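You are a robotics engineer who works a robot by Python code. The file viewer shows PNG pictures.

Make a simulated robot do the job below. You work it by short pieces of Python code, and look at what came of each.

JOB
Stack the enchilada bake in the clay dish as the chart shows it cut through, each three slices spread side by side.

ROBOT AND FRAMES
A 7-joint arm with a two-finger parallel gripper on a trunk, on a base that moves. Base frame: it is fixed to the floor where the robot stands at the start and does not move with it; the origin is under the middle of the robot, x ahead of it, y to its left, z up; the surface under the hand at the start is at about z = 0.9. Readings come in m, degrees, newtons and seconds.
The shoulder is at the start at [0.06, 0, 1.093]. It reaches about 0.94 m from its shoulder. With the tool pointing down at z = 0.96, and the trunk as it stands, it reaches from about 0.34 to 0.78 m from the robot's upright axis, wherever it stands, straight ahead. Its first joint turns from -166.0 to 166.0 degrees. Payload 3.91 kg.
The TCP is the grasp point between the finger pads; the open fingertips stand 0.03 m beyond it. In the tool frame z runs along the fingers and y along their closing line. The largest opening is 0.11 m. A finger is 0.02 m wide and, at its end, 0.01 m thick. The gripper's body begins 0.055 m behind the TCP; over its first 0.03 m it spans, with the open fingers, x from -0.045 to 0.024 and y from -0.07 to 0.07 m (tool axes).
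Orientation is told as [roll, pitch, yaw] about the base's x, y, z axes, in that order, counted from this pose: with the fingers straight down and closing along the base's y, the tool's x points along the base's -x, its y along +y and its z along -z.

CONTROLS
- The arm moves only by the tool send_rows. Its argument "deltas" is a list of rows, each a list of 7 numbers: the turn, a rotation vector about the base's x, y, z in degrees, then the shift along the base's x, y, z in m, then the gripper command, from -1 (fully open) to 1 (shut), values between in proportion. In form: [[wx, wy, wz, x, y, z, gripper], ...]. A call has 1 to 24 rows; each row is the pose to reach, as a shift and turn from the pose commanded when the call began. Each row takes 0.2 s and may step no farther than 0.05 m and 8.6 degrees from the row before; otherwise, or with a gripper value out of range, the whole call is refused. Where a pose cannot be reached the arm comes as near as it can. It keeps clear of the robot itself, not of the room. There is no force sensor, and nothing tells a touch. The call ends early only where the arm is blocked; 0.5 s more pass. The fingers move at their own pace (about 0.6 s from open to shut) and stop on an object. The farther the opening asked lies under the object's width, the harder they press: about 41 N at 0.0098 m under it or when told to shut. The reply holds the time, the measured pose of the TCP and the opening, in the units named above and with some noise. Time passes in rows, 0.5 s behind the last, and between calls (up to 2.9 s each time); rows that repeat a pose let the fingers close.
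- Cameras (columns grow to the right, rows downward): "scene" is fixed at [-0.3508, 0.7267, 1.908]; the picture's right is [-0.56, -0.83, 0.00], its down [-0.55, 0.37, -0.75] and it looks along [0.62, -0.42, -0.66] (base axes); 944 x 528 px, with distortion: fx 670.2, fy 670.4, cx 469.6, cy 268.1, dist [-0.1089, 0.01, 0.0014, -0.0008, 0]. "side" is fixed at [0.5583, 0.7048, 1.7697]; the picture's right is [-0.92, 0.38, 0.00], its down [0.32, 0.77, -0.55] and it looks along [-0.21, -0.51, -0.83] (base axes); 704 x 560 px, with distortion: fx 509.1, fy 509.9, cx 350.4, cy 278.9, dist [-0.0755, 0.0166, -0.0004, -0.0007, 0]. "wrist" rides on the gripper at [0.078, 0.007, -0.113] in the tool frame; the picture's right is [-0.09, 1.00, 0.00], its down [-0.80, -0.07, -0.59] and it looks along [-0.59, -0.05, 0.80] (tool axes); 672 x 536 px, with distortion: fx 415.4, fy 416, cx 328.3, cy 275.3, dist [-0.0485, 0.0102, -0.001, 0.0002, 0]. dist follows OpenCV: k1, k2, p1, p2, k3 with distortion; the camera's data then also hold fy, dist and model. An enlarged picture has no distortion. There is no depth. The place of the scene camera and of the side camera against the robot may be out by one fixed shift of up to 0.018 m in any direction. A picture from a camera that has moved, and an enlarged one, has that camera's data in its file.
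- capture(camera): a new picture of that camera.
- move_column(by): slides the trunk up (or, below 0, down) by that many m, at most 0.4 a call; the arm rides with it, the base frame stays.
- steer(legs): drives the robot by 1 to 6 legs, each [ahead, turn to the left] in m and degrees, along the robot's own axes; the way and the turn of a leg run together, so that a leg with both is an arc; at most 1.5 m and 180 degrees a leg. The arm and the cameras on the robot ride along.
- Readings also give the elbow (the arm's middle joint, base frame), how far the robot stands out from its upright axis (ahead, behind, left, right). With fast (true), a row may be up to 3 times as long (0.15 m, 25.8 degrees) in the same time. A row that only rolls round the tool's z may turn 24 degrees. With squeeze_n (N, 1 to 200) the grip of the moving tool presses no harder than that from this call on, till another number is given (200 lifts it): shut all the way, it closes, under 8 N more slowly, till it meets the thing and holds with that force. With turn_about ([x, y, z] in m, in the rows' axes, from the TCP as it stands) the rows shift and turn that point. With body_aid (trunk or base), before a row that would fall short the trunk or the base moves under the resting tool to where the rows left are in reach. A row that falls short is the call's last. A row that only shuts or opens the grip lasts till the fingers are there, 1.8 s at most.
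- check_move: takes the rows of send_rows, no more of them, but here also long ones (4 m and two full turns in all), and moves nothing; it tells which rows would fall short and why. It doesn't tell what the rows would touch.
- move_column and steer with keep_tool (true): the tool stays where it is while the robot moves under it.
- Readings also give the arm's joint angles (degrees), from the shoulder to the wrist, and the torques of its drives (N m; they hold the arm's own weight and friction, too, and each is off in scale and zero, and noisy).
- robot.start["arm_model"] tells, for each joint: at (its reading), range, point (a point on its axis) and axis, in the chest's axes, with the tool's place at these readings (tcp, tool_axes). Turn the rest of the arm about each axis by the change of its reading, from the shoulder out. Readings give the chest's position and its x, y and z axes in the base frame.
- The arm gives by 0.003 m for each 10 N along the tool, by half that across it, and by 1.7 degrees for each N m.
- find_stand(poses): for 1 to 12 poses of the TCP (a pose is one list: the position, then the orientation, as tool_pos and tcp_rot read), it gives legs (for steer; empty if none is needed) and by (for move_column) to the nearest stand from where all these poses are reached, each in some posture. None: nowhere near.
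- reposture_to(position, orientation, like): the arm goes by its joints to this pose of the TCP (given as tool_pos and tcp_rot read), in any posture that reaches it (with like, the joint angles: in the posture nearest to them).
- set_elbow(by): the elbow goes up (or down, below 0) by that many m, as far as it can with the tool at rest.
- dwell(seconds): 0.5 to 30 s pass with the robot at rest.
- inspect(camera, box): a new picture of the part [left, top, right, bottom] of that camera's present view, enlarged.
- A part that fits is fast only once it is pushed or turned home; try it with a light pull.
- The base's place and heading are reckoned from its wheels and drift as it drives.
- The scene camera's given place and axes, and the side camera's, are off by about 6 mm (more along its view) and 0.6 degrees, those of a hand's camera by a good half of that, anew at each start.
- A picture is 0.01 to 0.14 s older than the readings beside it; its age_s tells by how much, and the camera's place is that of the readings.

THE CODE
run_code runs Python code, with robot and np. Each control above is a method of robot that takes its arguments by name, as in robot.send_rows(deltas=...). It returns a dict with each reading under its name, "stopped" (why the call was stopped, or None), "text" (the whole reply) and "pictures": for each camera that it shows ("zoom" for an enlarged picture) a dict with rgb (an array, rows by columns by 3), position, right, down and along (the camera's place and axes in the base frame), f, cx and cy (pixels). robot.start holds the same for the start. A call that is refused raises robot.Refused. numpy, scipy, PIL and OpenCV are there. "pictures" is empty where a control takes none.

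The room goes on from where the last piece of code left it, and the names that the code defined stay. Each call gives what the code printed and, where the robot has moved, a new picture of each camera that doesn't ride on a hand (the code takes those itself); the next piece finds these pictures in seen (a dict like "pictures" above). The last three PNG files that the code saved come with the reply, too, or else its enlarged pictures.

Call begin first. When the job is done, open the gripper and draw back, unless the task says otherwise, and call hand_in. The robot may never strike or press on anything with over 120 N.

Request:
begin()

```text
The code runs in /workdir/runs/start0.
time_s: 0.0
tool_pos: [0.4445, -0.172, 1.2349]
tcp_rot: [0.0, 0.0, 0.0]
grip_width: 0.1101
joint angles: [21.8, 4.9, -2.5, 96.0, 0.2, 79.1, -24.3]
joint torques: [-0.7, -10.52, 0.27, -8.22, -0.04, 0.19, -0.03]
elbow: [0.1252, -0.0292, 1.4699]
trunk travel left (down, up): [-0.538, 0.072]
robot x, y, heading: [-0.0012, 0.0011, 0.1]
stands out: [0.496, 0.25, 0.263, 0.258]
chest position: [0.0005, 0.0009, 1.0937]
chest axes: [[1.0, 0.0, 0.0], [0.0, 1.0, 0.0], [0.0, 0.0, 1.0]]
at 0 s; pictures: scene, side
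```

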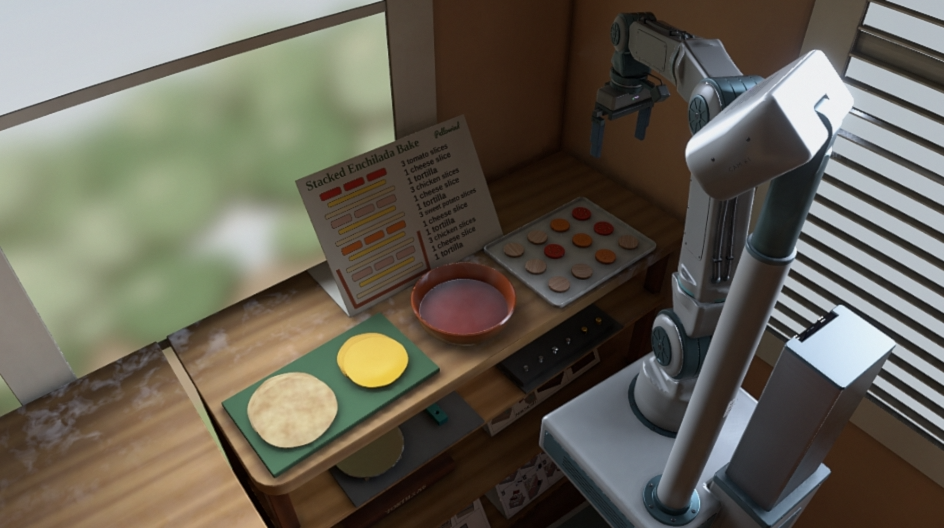

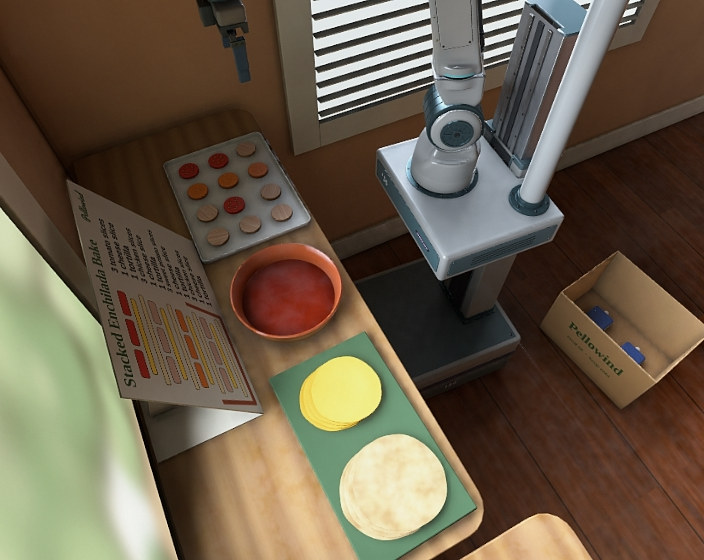

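```python
from PIL import Image
def save(p,name):
    Image.fromarray(np.asarray(p['rgb'] if isinstance(p,dict) else p).astype('uint8')).save(name)
r=robot.inspect(camera='scene',box=[285,105,515,325]); save(r['pictures']['zoom'],'a.png')
r=robot.inspect(camera='side',box=[260,320,490,560]); save(r['pictures']['zoom'],'b.png')
r=robot.inspect(camera='side',box=[150,120,360,350]); save(r['pictures']['zoom'],'c.png')
print(r['text'])
print(robot.start['arm_model'])
print({k:v for k,v in robot.start.items() if k not in('pictures','arm_model')})
for k,p in robot.start['pictures'].items(): print(k,{a:b for a,b in p.items() if a!='rgb'})
```

```text
2.41 times; it has an f, cx and cy of its own
{'at': [21.78, 4.92, -2.51, 96.02, 0.22, 79.05, -24.32], 'range': [[-164.0, 164.0], [-84.0, 118.0], [-147.0, 147.0], [2.0, 147.0], [-164.0, 164.0], [-115.0, 115.0], [-172.0, 172.0]], 'point': [[0.06, 0.0, -0.1599], [0.06, 0.0, 0.0001], [0.069, -0.0037, 0.1136], [0.1246, -0.0276, 0.3754], [0.2314, -0.0757, 0.3913], [0.4443, -0.172, 0.3461], [0.4443, -0.172, 0.2761]], 'axis': [[0.0, 0.0, -1.0], [0.371, 0.9286, 0.0], [0.0797, -0.0319, 0.9963], [0.4112, 0.9115, -0.0037], [0.8947, -0.4043, -0.1898], [0.4118, 0.9113, 0.0], [0.0001, 0.0, -1.0]], 'slides': [False, False, False, False, False, False, False], 'tcp': [0.4443, -0.172, 0.1411], 'tool_axes': [[-1.0, 0.0, -0.0001], [0.0, 1.0, 0.0], [0.0001, 0.0, -1.0]]}
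{'stopped': None, 'text': 'time_s: 0.0\ntool_pos: [0.4445, -0.172, 1.2349]\ntcp_rot: [0.0, 0.0, 0.0]\ngrip_width: 0.1101\njoint angles: [21.8, 4.9, -2.5, 96.0, 0.2, 79.1, -24.3]\njoint torques: [-0.7, -10.52, 0.27, -8.22, -0.04, 0.19, -0.03]\nelbow: [0.1252, -0.0292, 1.4699]\ntrunk travel left (down, up): [-0.538, 0.072]\nrobot x, y, heading: [-0.0012, 0.0011, 0.1]\nstands out: [0.496, 0.25, 0.263, 0.258]\nchest position: [0.0005, 0.0009, 1.0937]\nchest axes: [[1.0, 0.0, 0.0], [0.0, 1.0, 0.0], [0.0, 0.0, 1.0]]', 'time_s': 0.0, 'tool_pos': [0.4445, -0.172, 1.2349], 'tcp_rot': [0.0, 0.0, 0.0], 'grip_width': 0.1101, 'joint angles': [21.8, 4.9, -2.5, 96.0, 0.2, 79.1, -24.3], 'joint torques': [-0.7, -10.52, 0.27, -8.22, -0.04, 0.19, -0.03], 'elbow': [0.1252, -0.0292, 1.4699], 'trunk travel left (down, up)': [-0.538, 0.072], 'robot x, y, heading': [-0.0012, 0.0011, 0.1], 'stands out': [0.496, 0.25, 0.263, 0.258], 'chest position': [0.0005, 0.0009, 1.0937], 'chest axes': [[1.0, 0.0, 0.0], [0.0, 1.0, 0.0], [0.0, 0.0, 1.0]]}
scene {'position': array([-0.3508,  0.7267,  1.908 ]), 'right': array([-0.5605, -0.8282,  0.    ]), 'down': array([-0.5503,  0.3724, -0.7473]), 'along': array([ 0.6189, -0.4189, -0.6644]), 'f': 670.2, 'cx': 469.6, 'cy': 268.1, 'fy': 670.4, 'dist': array([-0.1089,  0.01  ,  0.0014, -0.0008,  0.    ]), 'model': 'radial', 'age_s': 0.099}
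wrist {'position': array([ 0.3654, -0.1645,  1.3479]), 'right': array([ 8.740e-02,  9.962e-01, -3.000e-04]), 'down': array([ 0.802 , -0.0701,  0.5932]), 'along': array([ 0.5909, -0.0521, -0.8051]), 'f': 415.4, 'cx': 328.3, 'cy': 275.3, 'fy': 416.0, 'dist': array([-0.0485,  0.0102, -0.001 ,  0.0002,  0.    ]), 'model': 'radial', 'age_s': 0.025}
side {'position': array([0.5583, 0.7048, 1.7697]), 'right': array([-0.9243,  0.3817,  0.    ]), 'down': array([ 0.3182,  0.7705, -0.5523]), 'along': array([-0.2108, -0.5105, -0.8336]), 'f': 509.1, 'cx': 350.4, 'cy': 278.9, 'fy': 509.9, 'dist': array([-0.0755,  0.0166, -0.0004, -0.0007,  0.    ]), 'model': 'radial', 'age_s': 0.099}
at 0 s; pictures: a.png, b.png, c.png
```

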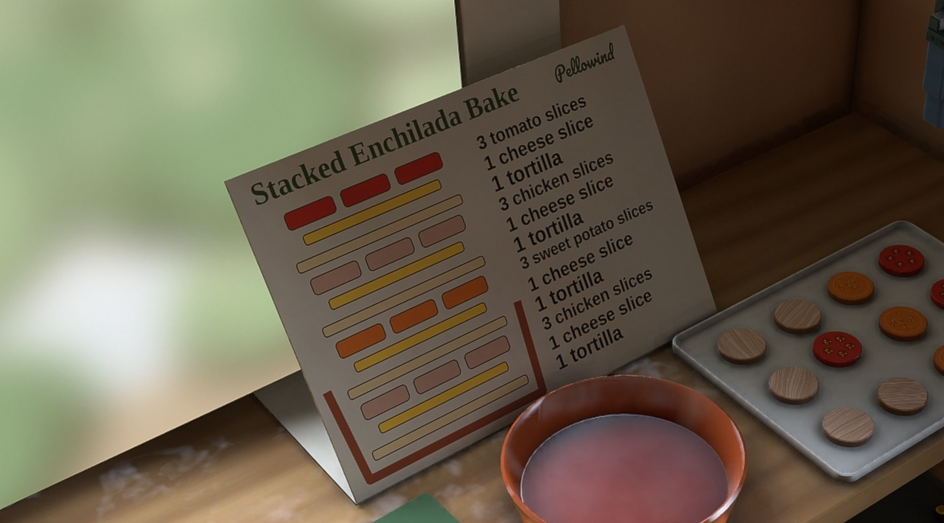

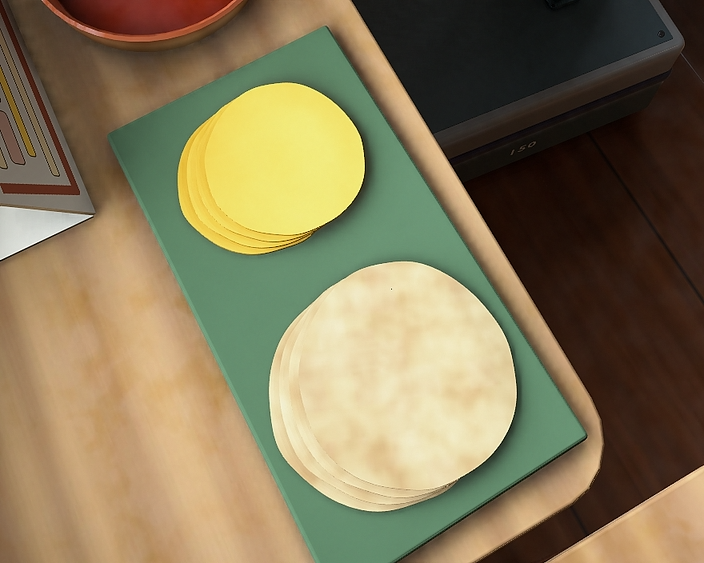

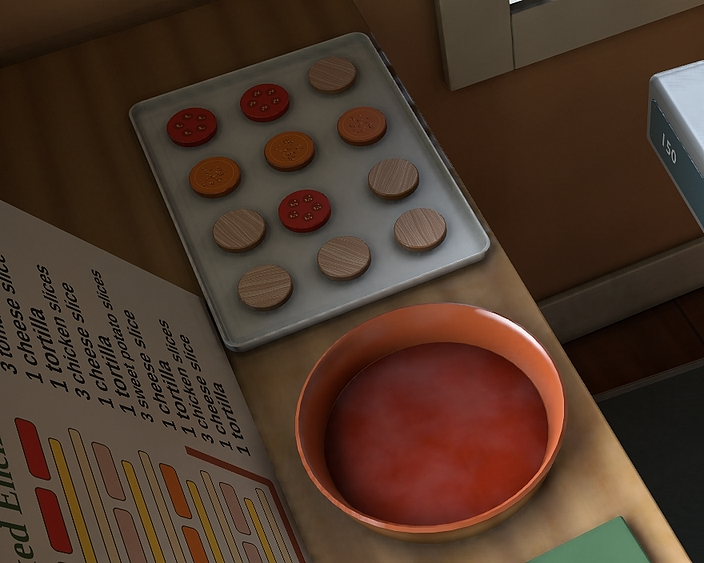

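```python
import cv2
from scipy.spatial.transform import Rotation as Rot
def Kof(p): return np.array([[p['f'],0,p['cx']],[0,p.get('fy',p['f']),p['cy']],[0,0,1.]])
def Dof(p): return np.array(p.get('dist',np.zeros(5)),float) if p.get('dist',None) is not None else np.zeros(5)
def Rof(p):
    M=np.array([p['right'],p['down'],p['along']],float)
    u,s,vt=np.linalg.svd(M); return u@vt
def ray(p,uv):
    n=cv2.undistortPoints(np.array(uv,float).reshape(-1,1,2),Kof(p),Dof(p)).reshape(-1,2)
    d=np.c_[n,np.ones(len(n))]@Rof(p)
    return d/np.linalg.norm(d,axis=1,keepdims=True)
def onz(p,uv,z):
    d=ray(p,uv); o=np.array(p['position'])
    return (o+d*((z-o[2])/d[:,2])[:,None]).squeeze()
def proj(p,X):
    X=np.array(X,float).reshape(-1,3); c=(X-np.array(p['position']))@Rof(p).T
    return cv2.projectPoints(c,np.zeros(3),np.zeros(3),Kof(p),Dof(p))[0].reshape(-1,2).squeeze()
def tri(obs):
    A=np.zeros((3,3));b=np.zeros(3)
    for p,uv in obs:
        d=ray(p,uv)[0];o=np.array(p['position']);M=np.eye(3)-np.outer(d,d);A+=M;b+=M@o
    X=np.linalg.solve(A,b)
    return X,[float(np.linalg.norm(np.cross(X-np.array(p['position']),ray(p,uv)[0]))) for p,uv in obs]
np.set_printoptions(precision=4,suppress=True)
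S0=robot.start['pictures']
r=robot.inspect(camera='scene',box=[215,300,445,485]); z1=r['pictures']['zoom'];save(z1,'a.png')
r=robot.inspect(camera='scene',box=[400,185,670,355]); z2=r['pictures']['zoom'];save(z2,'b.png')
save(S0['wrist'],'c.png')
sc,sd=S0['scene'],S0['side']
for n,a,b in [('board near-left',(274,475),(476,509)),('board near-right',(439,369),(367,332)),('board far right',(381,313),(271,378)),('tomato mid',(554,251),(234,205)),('tomato far',(581,213),(188,171)),('tort',(293,409),(396,484)),('cheese',(375,359),(346,386))]:
    print(n,tri([(sc,a),(sd,b)]))
```

```text
board near-left (array([0.3252, 0.6618, 0.9158]), [0.0034994864558047577, 0.0034994864558048106])
board near-right (array([0.3613, 0.312 , 0.9241]), [0.003192566974014264, 0.0031925669740141965])
board far right (array([0.5546, 0.3314, 0.9237]), [0.0035334819273883113, 0.0035334819273882185])
tomato mid (array([ 0.5079, -0.0889,  0.9245]), [0.0025944752533364522, 0.002594475253336526])
tomato far (array([ 0.5805, -0.2335,  0.9261]), [0.0017820449204780711, 0.0017820449204780456])
tort (array([0.4268, 0.5803, 0.9259]), [0.004309414093684823, 0.004309414093684763])
cheese (array([0.4396, 0.4034, 0.9389]), [0.005553162549146302, 0.005553162549146351])
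at 0 s; pictures: a.png, b.png, c.png
```

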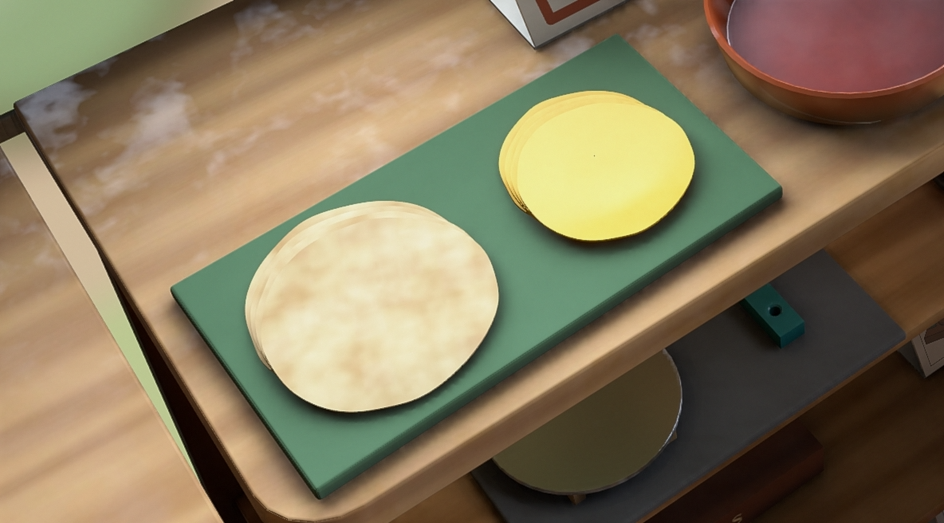

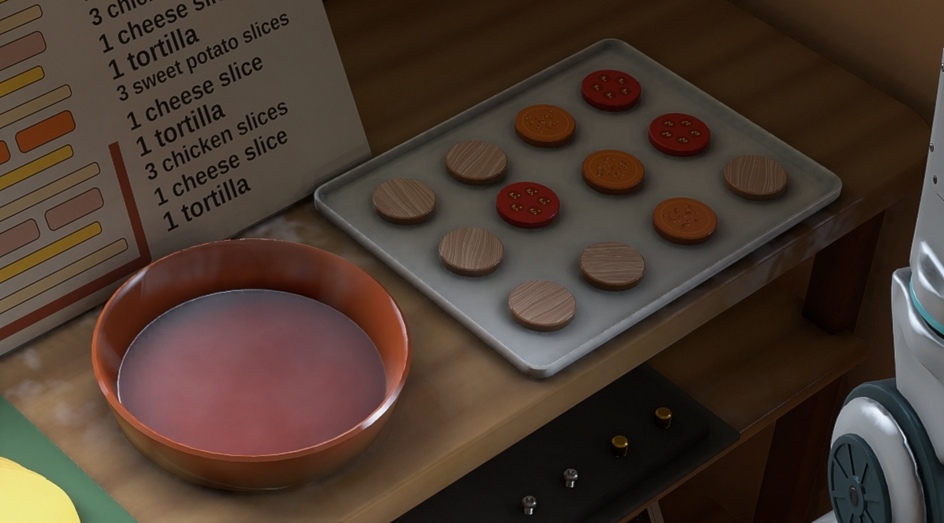

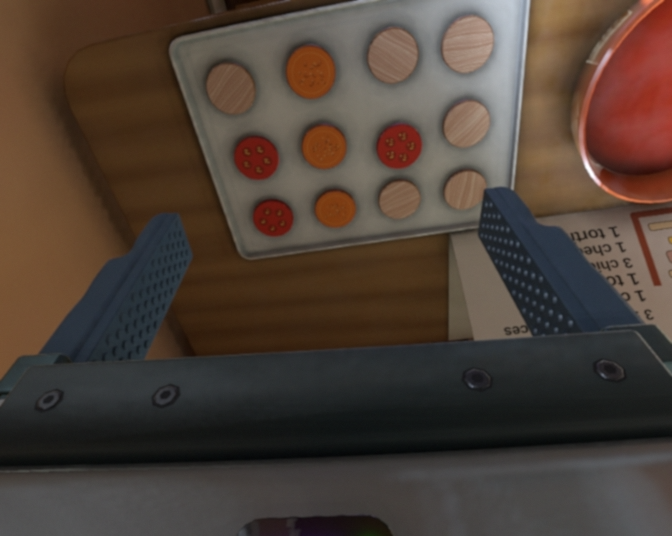

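```python
for n,a,b in [('chart top left',(295,179),(121,398)),('chart top right',(464,114),(67,180)),('chart bot left',(353,316),(263,412)),('tray near left',(559,305),(312,221)),('tray far left',(484,247),(204,263)),('tray far right',(583,196),(164,162)),('tray near right',(657,245),(259,131))]:
    print(n,tri([(sc,a),(sd,b)]))
R0=np.diag([-1.,1,-1])
def Rrpy(rpy): return Rot.from_euler('xyz',rpy,degrees=True).as_matrix()@R0
def rpyof(R): return Rot.from_matrix(R@R0.T).as_euler('xyz',degrees=True)
class St: pass
st=St(); st.p=np.array(robot.start['tool_pos']); st.R=Rrpy(robot.start['tcp_rot']); st.g=-1.; st.last=robot.start
def gw(w): return float(np.clip(1-2*w/0.11,-1,1))
def show(r):
    print('t',r['time_s'],'pos',r['tool_pos'],'rot',r['tcp_rot'],'w',r['grip_width'],'q',r['joint angles'],'stop',r['stopped'])
def mkrows(way,step=0.04,astep=7.5,p0=None,Rs=None,g0=None):
    p=st.p.copy() if p0 is None else p0; R=st.R.copy() if Rs is None else Rs; g=st.g if g0 is None else g0
    out=[]
    for (p1,R1,g1) in way:
        p1=p if p1 is None else np.array(p1,float); R1=R if R1 is None else (Rrpy(R1) if np.ndim(R1)==1 else R1); g1=g if g1 is None else g1
        rv=Rot.from_matrix(R1@R.T).as_rotvec()
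        n=max(1,int(np.ceil(max(np.linalg.norm(p1-p)/step,np.degrees(np.linalg.norm(rv))/astep)-1e-9)))
        for i in range(1,n+1):
            out.append((p+(p1-p)*i/n,Rot.from_rotvec(rv*i/n).as_matrix()@R,g1))
        p,R,g=p1,R1,g1
    return out
def todeltas(rows):
    return [[*map(float,np.degrees(Rot.from_matrix(R@st.R.T).as_rotvec())),*map(float,p-st.p),float(g)] for p,R,g in rows]
def sendabs(rows,quiet=False,**kw):
    for i in range(0,len(rows),24):
        ch=rows[i:i+24]
        r=robot.send_rows(deltas=todeltas(ch),**kw); st.last=r
        st.p,st.R,st.g=ch[-1][0].copy(),ch[-1][1].copy(),ch[-1][2]
        err=np.linalg.norm(np.array(r['tool_pos'])-st.p)
        if r['stopped'] or err>0.008:
            print('!!! stopped/short',err,r['text'])
            st.p=np.array(r['tool_pos']);st.R=Rrpy(r['tcp_rot'])
            raise RuntimeError('stopped')
    if not quiet: show(r)
    return r
def go(p=None,R=None,g=None,step=0.04,astep=7.5,hold=0,quiet=False,**kw):
    rows=mkrows([(p,R,g)],step,astep); rows+= [rows[-1]]*hold
    return sendabs(rows,quiet,**kw)
def chk(p,R):
    R=Rrpy(R) if np.ndim(R)==1 else R
    return robot.check_move(deltas=todeltas([(np.array(p,float),R,st.g)]))['text']
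def cap(c='wrist',name=None):
    p=robot.capture(camera=c)['pictures'][c]
    if name: save(p,name)
    return p
def zoom(c,box,name=None):
    p=robot.inspect(camera=c,box=[int(v) for v in box])['pictures']['zoom']
    if name: save(p,name)
    return p
print(chk([0.40,0.5,1.15],[0,0,0]))
print(chk([0.45,0.12,1.2],[0,0,0]))
print(robot.start['pictures']['wrist']['rgb'].shape)
```

```text
chart top left (array([0.7344, 0.4005, 1.1804]), [0.0020734453795765335, 0.002073445379576515])
chart top right (array([ 0.7647, -0.0137,  1.1785]), [0.0007510514886408712, 0.0007510514886406942])
chart bot left (array([0.5867, 0.3814, 0.9153]), [0.002728202320645381, 0.002728202320645354])
tray near left (array([0.3642, 0.0181, 0.9255]), [0.00013714064881835395, 0.0001371406488182704])
tray far left (array([0.6063, 0.0387, 0.9257]), [0.000625370278830026, 0.0006253702788299102])
tray far right (array([ 0.6271, -0.2805,  0.9309]), [0.0018880305934430366, 0.0018880305934430286])
tray near right (array([ 0.3874, -0.2986,  0.9283]), [0.002631320781091298, 0.0026313207810915555])
every row is in reach
every row is in reach
(536, 672, 3)
at 0 s; pictures: scene, side
```

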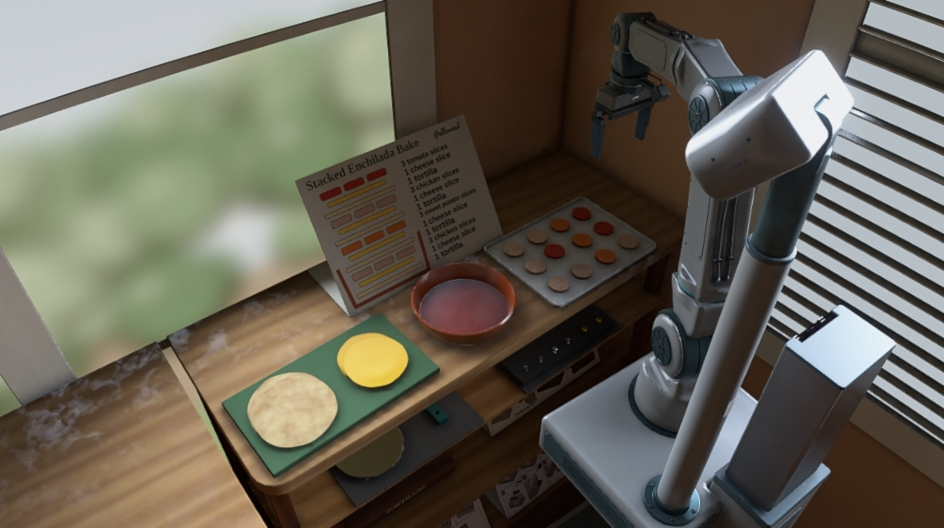

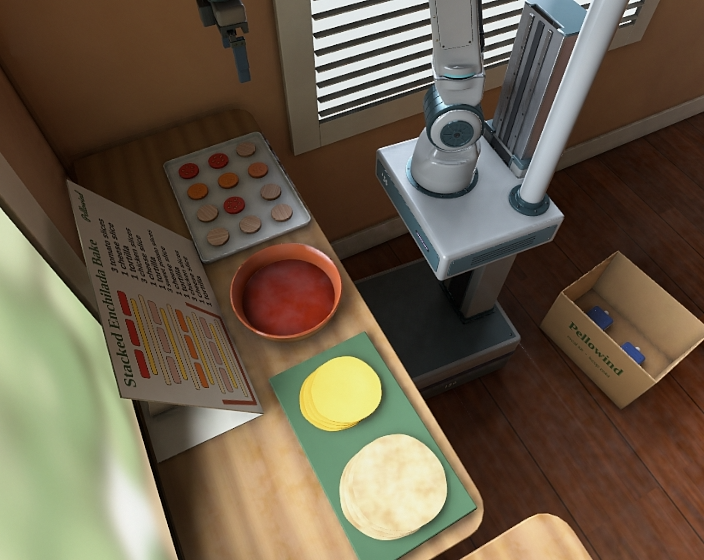

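```python
W={}
W['start']=cap()
go([0.48,-0.13,1.12],[0,0,0]); W['tray']=cap('wrist')
go([0.48,-0.03,1.15],[0,0,0]); W['tray2']=cap('wrist')
go([0.46,0.16,1.12],[0,0,0]); W['dish']=cap('wrist','a.png')
go([0.44,0.39,1.06],[0,0,0]); W['cheese']=cap('wrist','b.png')
go([0.42,0.57,1.08],[0,0,0]); W['tort']=cap('wrist','c.png')
```

```text
t 1.4 pos [0.4826, -0.1294, 1.1196] rot [0.0, 0.0, 0.0] w 0.1101 q [17.1, 11.8, 0.1, 106.5, -0.1, 61.7, -17.0] stop None
t 2.5 pos [0.479, -0.03, 1.1504] rot [-0.1, 0.0, 0.0] w 0.1101 q [8.5, 7.4, 5.0, 107.0, -0.8, 65.6, -3.2] stop None
t 4.0 pos [0.46, 0.1575, 1.1217] rot [-0.1, 0.0, 0.0] w 0.1101 q [-8.4, 10.6, 15.0, 108.4, -3.2, 61.5, 24.8] stop None
t 5.8 pos [0.4387, 0.3922, 1.061] rot [-0.1, 0.0, 0.0] w 0.1101 q [-32.8, 30.9, 18.8, 89.5, -11.0, 61.5, 54.5] stop None
t 7.2 pos [0.4175, 0.5697, 1.0815] rot [-0.1, 0.0, 0.0] w 0.1101 q [-51.2, 52.6, 17.3, 46.4, -13.8, 82.6, 63.7] stop None
at 7 s; pictures: scene, side, a.png, b.png, c.png
```

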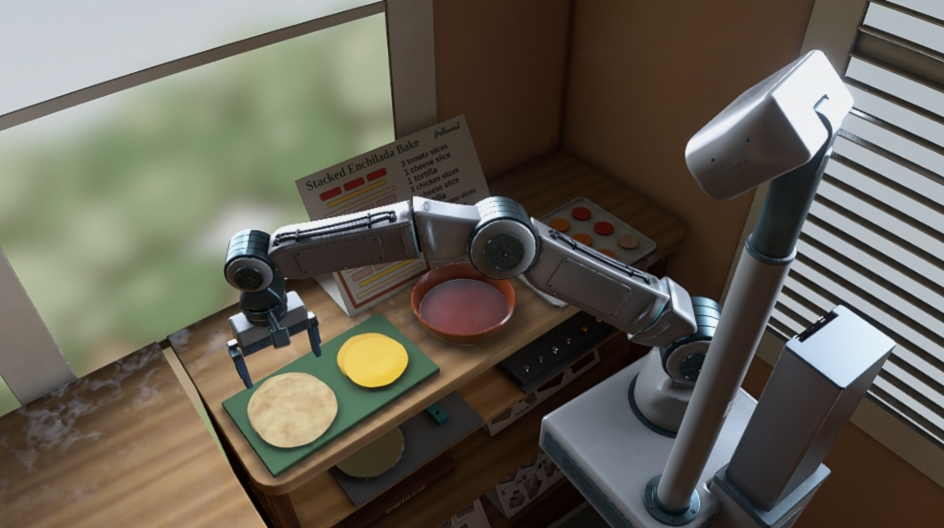

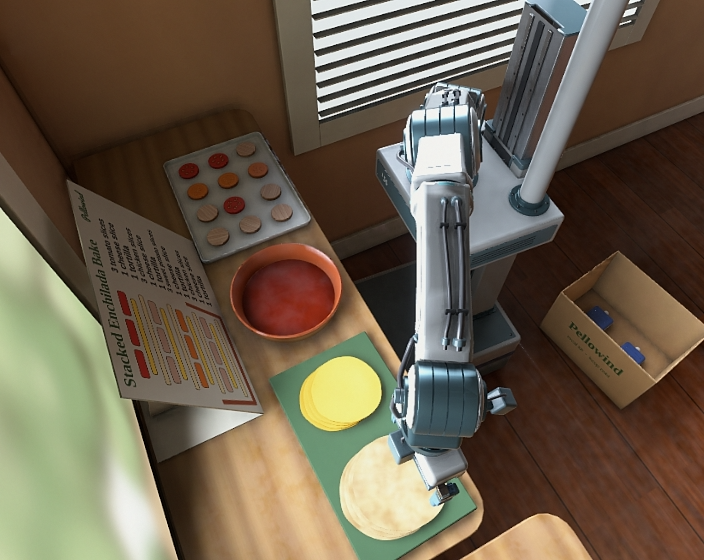

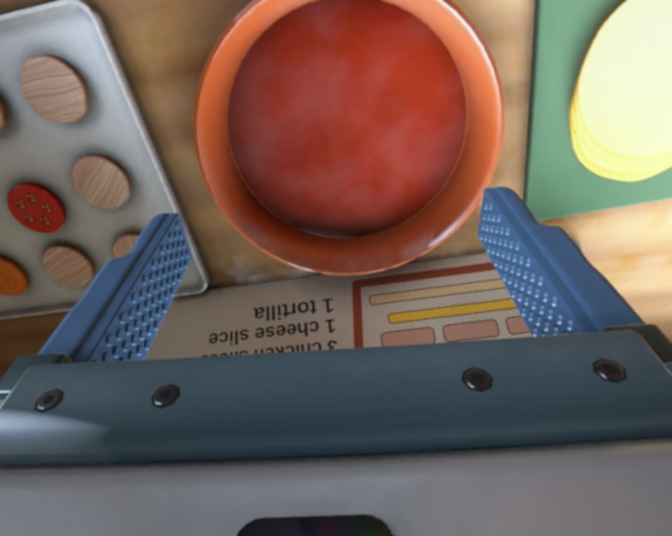

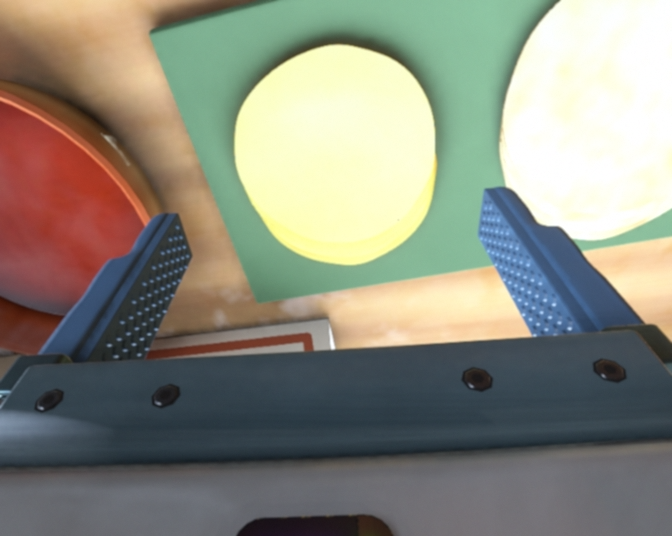

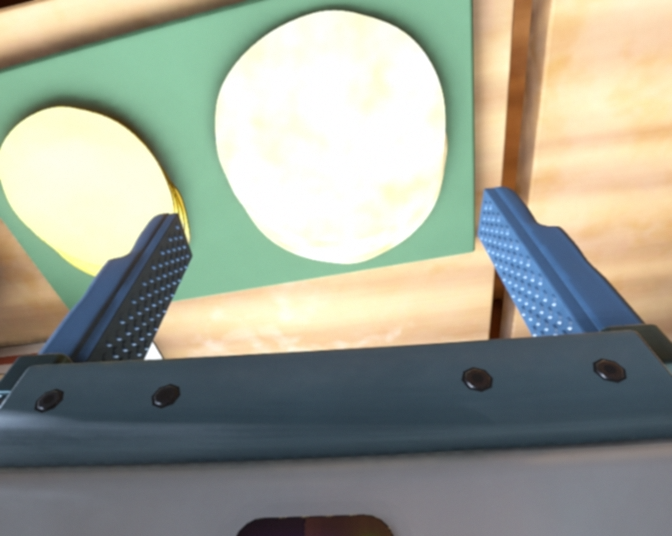

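```python
for p,R in [([0.30,0.55,1.02],[0,-45,0]),([0.28,0.55,0.99],[0,-50,0]),([0.30,0.50,0.99],[0,-50,20]),([0.30,0.52,0.99],[0,-50,30]),([0.33,0.37,0.99],[0,-50,20])]:
    print(p,R,Rrpy(R)[:,2],chk(p,R))
zoom('side',[290,345,400,440],'a.png')
zoom('scene',[325,320,425,395],'b.png')
zoom('scene',[235,360,355,455],'c.png')
```

```text
[0.3, 0.55, 1.02] [0, -45, 0] [ 0.7071  0.     -0.7071] every row is in reach
[0.28, 0.55, 0.99] [0, -50, 0] [ 0.766   0.     -0.6428] every row is in reach
[0.3, 0.5, 0.99] [0, -50, 20] [ 0.7198  0.262  -0.6428] every row is in reach
[0.3, 0.52, 0.99] [0, -50, 30] [ 0.6634  0.383  -0.6428] every row is in reach
[0.33, 0.37, 0.99] [0, -50, 20] [ 0.7198  0.262  -0.6428] every row is in reach
at 7 s; pictures: scene, side, a.png, b.png, c.png
```

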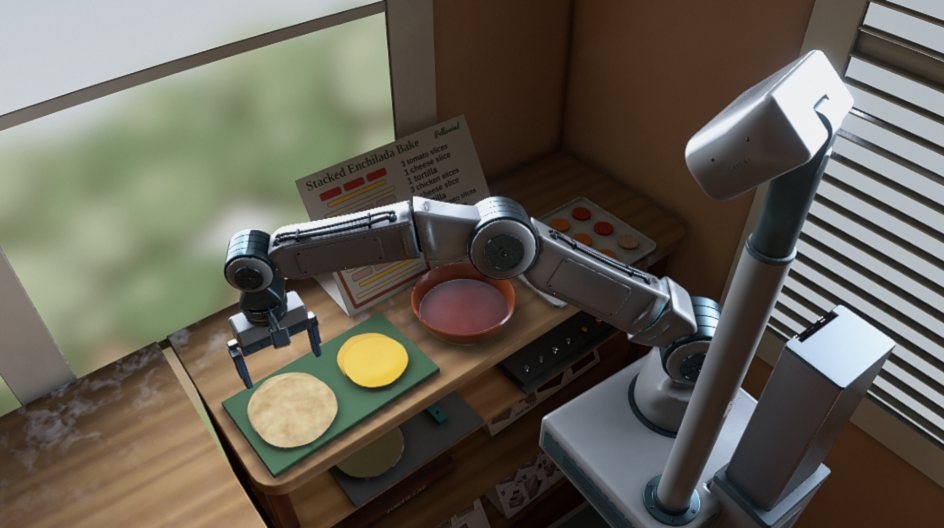

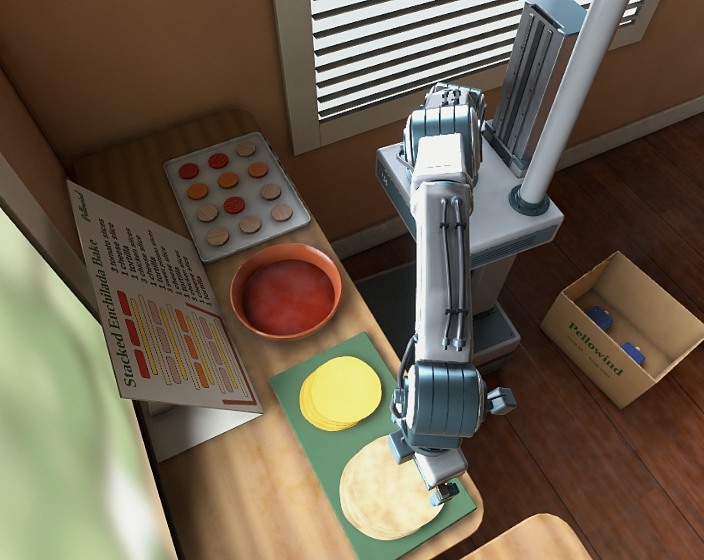

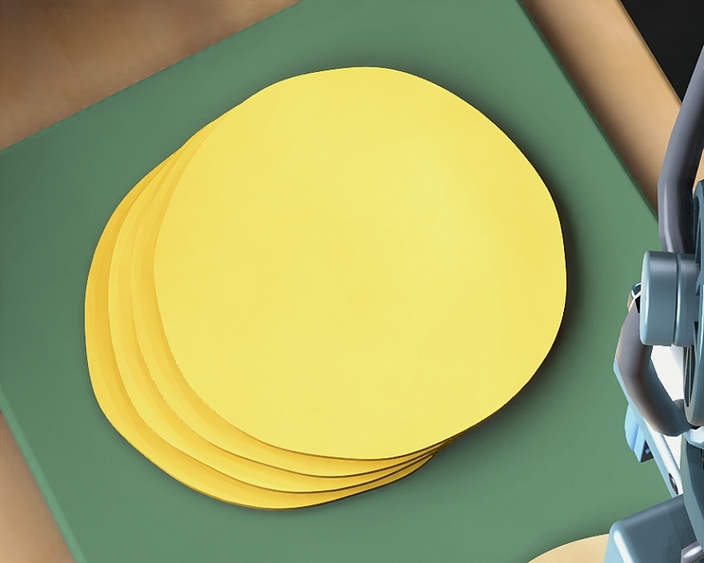

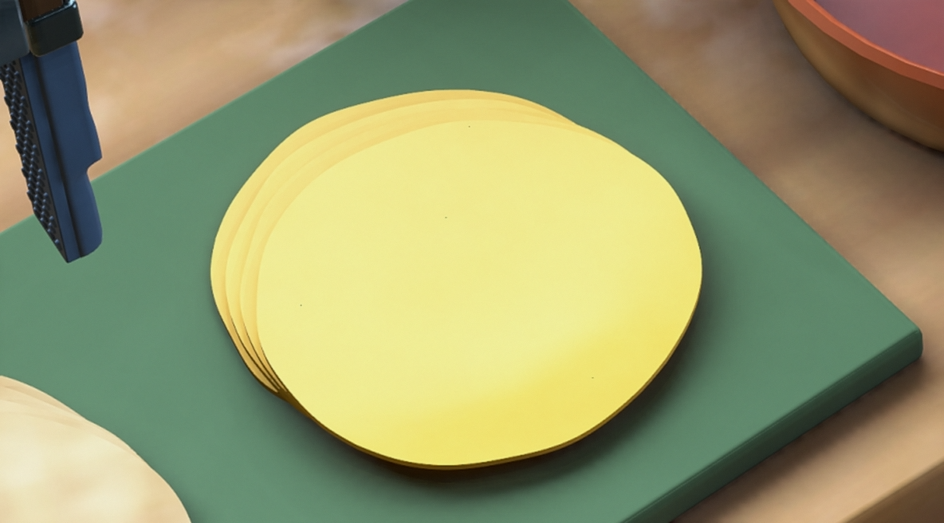

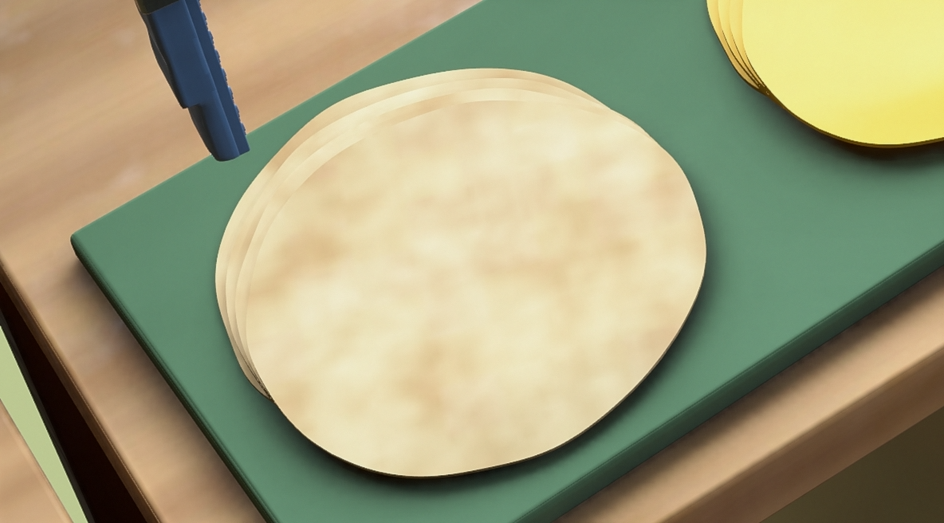

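```python
go([0.32,0.54,1.08],[0,-40,10])
go([0.30,0.54,1.0],[0,-45,10]); W['low1']=cap('wrist','a.png')
print(st.last['text'])
```

```text
t 8.9 pos [0.32, 0.5395, 1.081] rot [0.1, -40.2, 10.2] w 0.1101 q [-74.3, 29.7, 2.3, 94.7, -51.9, 50.0, 98.6] stop None
t 10.0 pos [0.2997, 0.5391, 1.0] rot [0.2, -45.0, 9.9] w 0.1101 q [-81.9, 36.7, -3.4, 100.3, -63.8, 45.1, 117.7] stop None
time_s: 10.0
tool_pos: [0.2997, 0.5391, 1.0]
tcp_rot: [0.2, -45.0, 9.9]
grip_width: 0.1101
joint angles: [-81.9, 36.7, -3.4, 100.3, -63.8, 45.1, 117.7]
joint torques: [0.09, -18.32, 0.03, -6.45, -0.37, 0.4, -0.06]
elbow: [0.0978, 0.2558, 1.3745]
joints allow a turn about the tool's z of: [80.0, -290.0]
trunk travel left (down, up): [-0.538, 0.072]
robot x, y, heading: [-0.0012, 0.0011, 0.1]
stands out: [0.338, 0.25, 0.611, 0.258]
chest position: [0.0007, 0.0006, 1.0926]
chest axes: [[1.0, 0.0001, -0.0002], [-0.0001, 1.0, 0.0001], [0.0002, -0.0001, 1.0]]
at 10 s; pictures: scene, side, a.png
```

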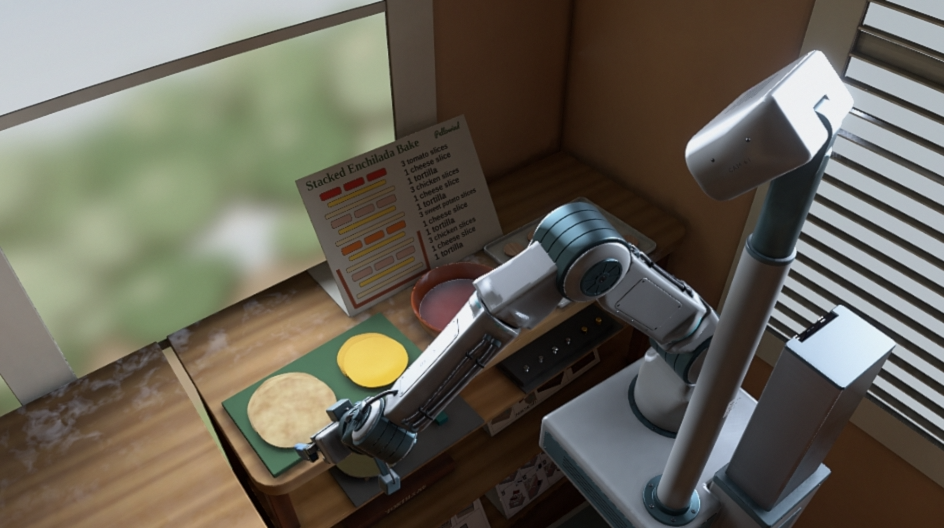

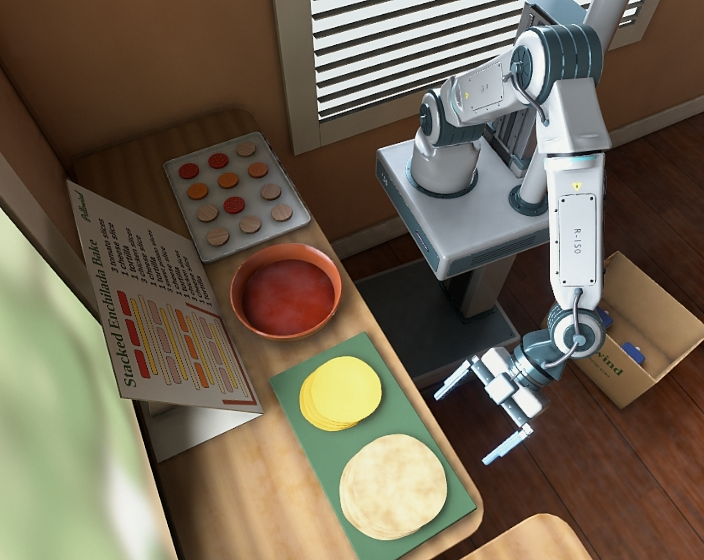

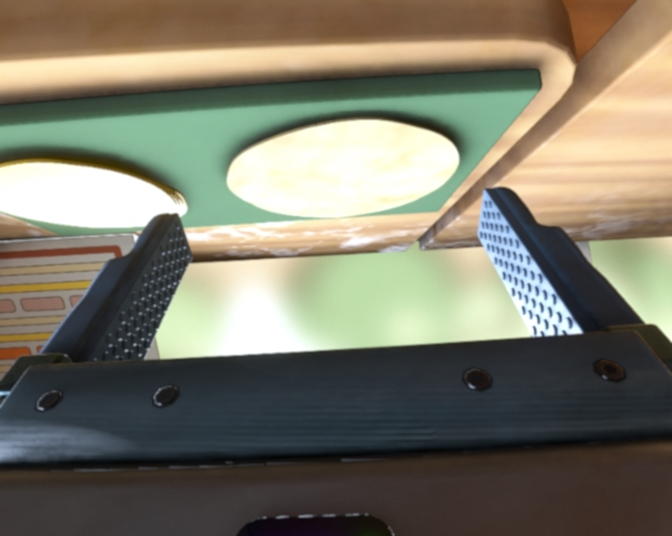

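```python
go([0.25,0.54,1.0],[0,-55,10],quiet=True)
go([0.25,0.54,0.94],[0,-55,10]); W['low2']=cap('wrist')
def flip(p): return np.asarray(p['rgb'])[::-1,::-1]
save(flip(W['low2']),'a.png')
c=proj(W['low2'],[0.37,0.57,0.93]);print(c)
z=zoom('wrist',[c[0]-140,c[1]-70,c[0]+140,c[1]+70]);save(flip(z),'b.png');W['low2z']=z
go([0.27,0.39,0.94],[0,-55,5]); W['low3']=cap('wrist')
c=proj(W['low3'],[0.39,0.395,0.93]);print(c)
z=zoom('wrist',[c[0]-120,c[1]-60,c[0]+120,c[1]+60]);save(flip(z),'c.png');W['low3z']=z
```

```text
t 11.9 pos [0.2509, 0.5418, 0.9396] rot [-0.1, -55.1, 10.2] w 0.1101 q [-93.1, 45.4, -7.8, 102.9, -75.4, 50.0, 139.2] stop None
[346.6024 246.647 ]
t 13.1 pos [0.2685, 0.389, 0.9402] rot [0.3, -55.1, 4.9] w 0.1101 q [-94.5, 35.1, -12.2, 130.0, -87.8, 46.9, 161.1] stop None
[325.1605 246.7572]
at 13 s; pictures: scene, side, a.png, b.png, c.png
```

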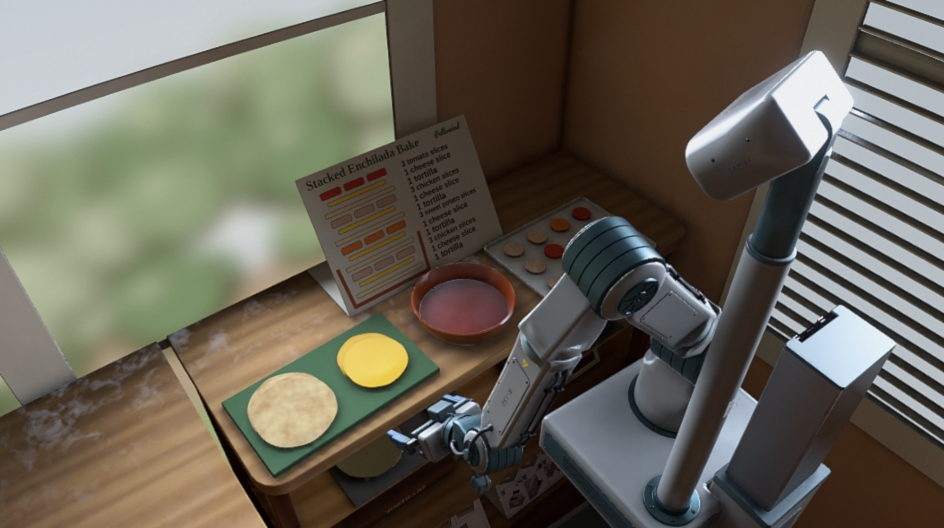

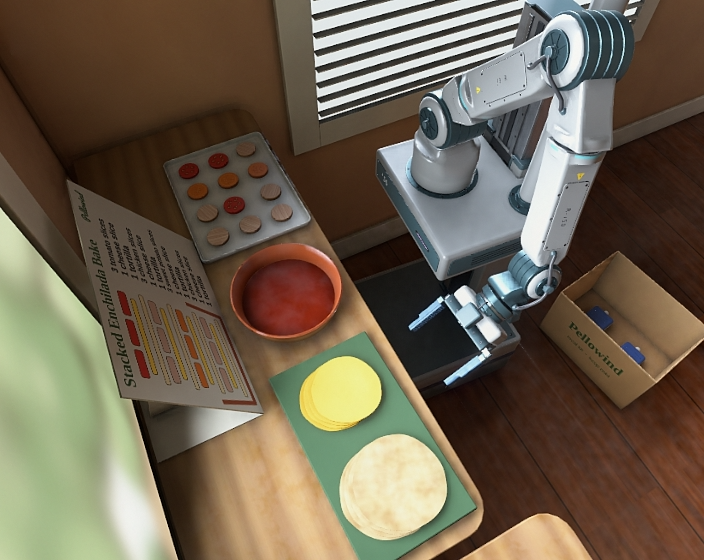

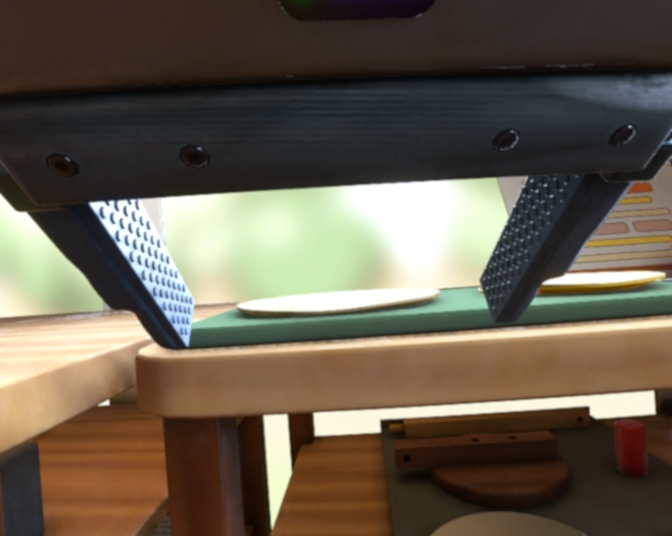

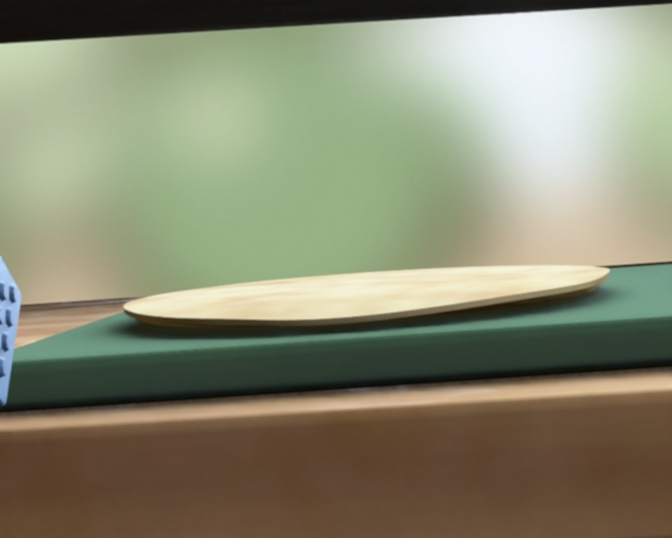

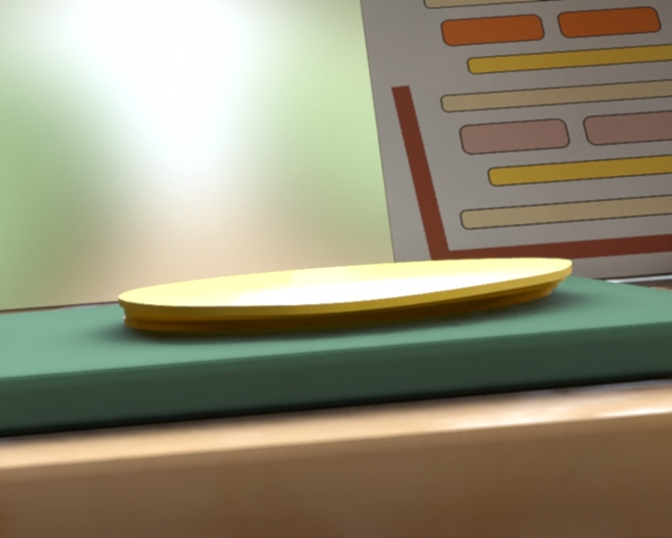

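```python
go([0.27,0.45,1.0],[0,-50,10],quiet=True)
go([0.33,0.47,1.08],[0,-30,10],quiet=True); W['c1']=cap()
go([0.42,0.47,1.12],[0,0,0]); W['c2']=cap('wrist','a.png')
go([0.43,0.45,1.10],[0,0,60]); W['c3']=cap('wrist','b.png')
go([0.43,0.45,1.10],[0,0,110]); W['c4']=cap('wrist','c.png')
```

```text
t 16.9 pos [0.4195, 0.4692, 1.1187] rot [0.1, 0.1, 0.3] w 0.1101 q [-46.4, 34.5, 10.0, 72.0, -5.7, 73.9, 55.9] stop None
t 18.9 pos [0.43, 0.4494, 1.0976] rot [0.1, 0.2, 60.3] w 0.1101 q [-36.7, 34.9, 22.0, 76.9, -13.1, 70.8, -0.8] stop None
t 20.8 pos [0.4306, 0.4492, 1.1007] rot [0.1, 0.2, 110.2] w 0.1101 q [-30.7, 36.8, 32.4, 76.5, -19.8, 72.3, -46.2] stop None
at 21 s; pictures: scene, side, a.png, b.png, c.png
```

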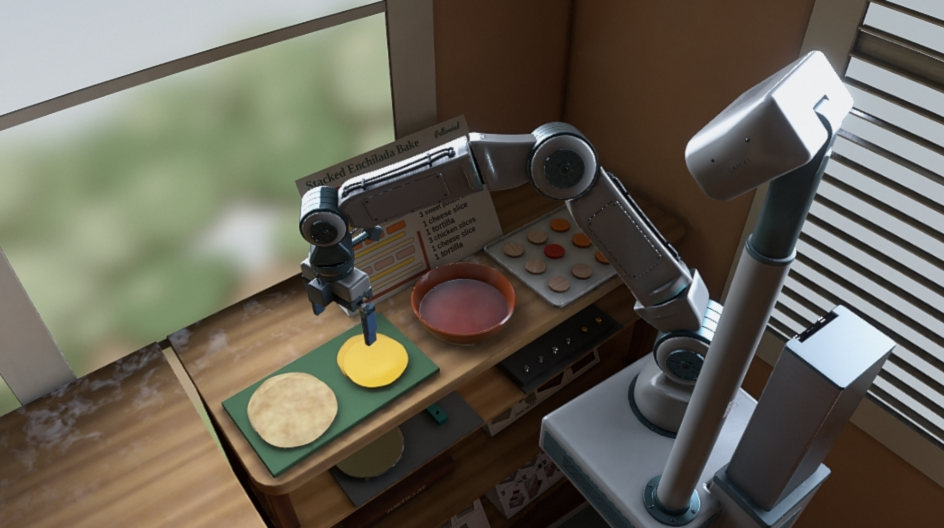

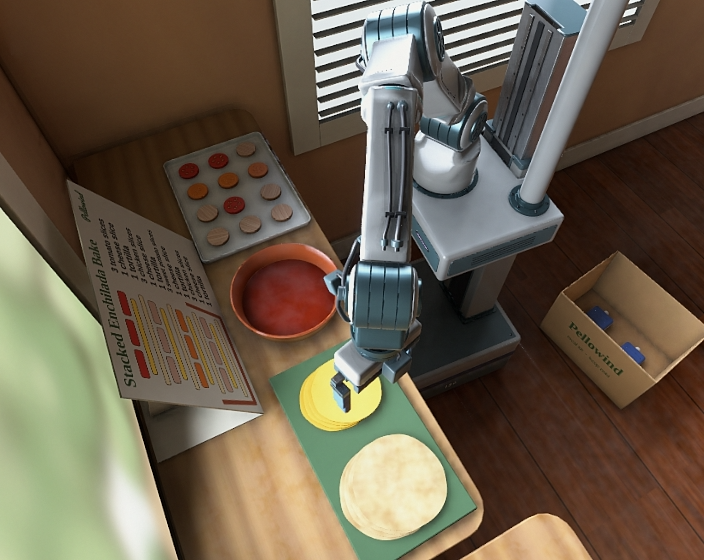

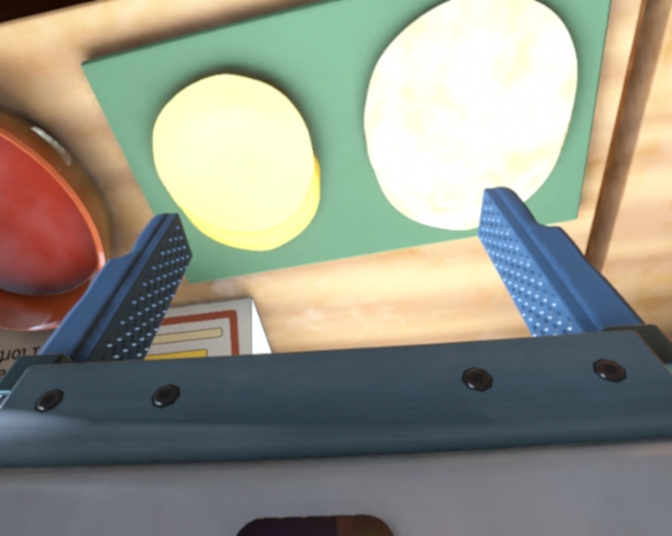

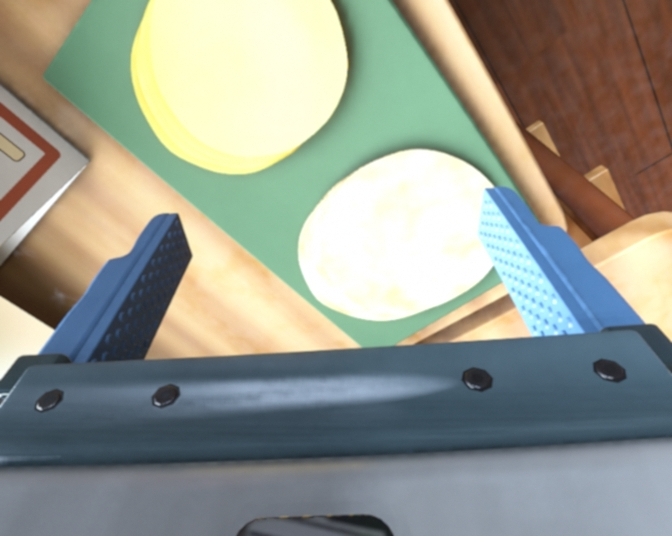

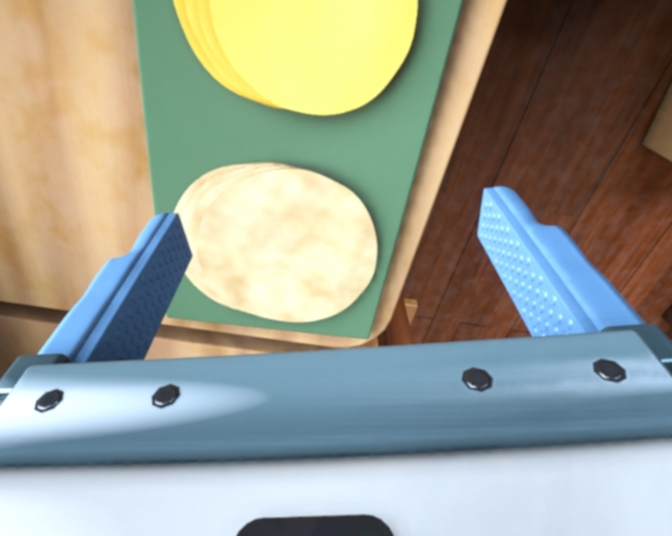

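```python
go([0.44,0.30,1.14],[0,0,60],quiet=True); W['d1']=cap()
go([0.46,0.12,1.16],[0,0,60],quiet=True); W['d2']=cap()
go([0.47,-0.10,1.13],[0,0,60],quiet=True); W['t1']=cap('wrist','a.png')
go([0.50,-0.12,1.08],[0,0,0],quiet=True); W['t2']=cap('wrist','b.png')
go([0.49,-0.14,1.13],[0,0,-50],quiet=True); W['t3']=cap()
go([0.48,-0.14,1.10],[0,0,-95]); W['t4']=cap('wrist','c.png')
go([0.46,0.13,1.15],[0,0,-70]); W['d3']=cap()
go([0.47,0.16,1.18],[0,10,0]); W['d4']=cap()
```

```text
t 31.5 pos [0.4809, -0.1401, 1.0986] rot [-0.1, 0.1, -95.0] w 0.1101 q [1.4, 14.1, -19.9, 107.9, 5.5, 58.9, 71.4] stop None
t 33.4 pos [0.4596, 0.128, 1.1493] rot [-0.1, -0.3, -70.0] w 0.1101 q [-21.1, 7.3, -3.4, 107.1, 0.1, 65.6, 87.7] stop None
t 35.9 pos [0.4694, 0.1597, 1.1782] rot [0.1, 10.2, 0.0] w 0.1101 q [-15.8, 14.1, 4.7, 93.9, 2.5, 81.6, 19.9] stop None
at 36 s; pictures: scene, side, a.png, b.png, c.png
```

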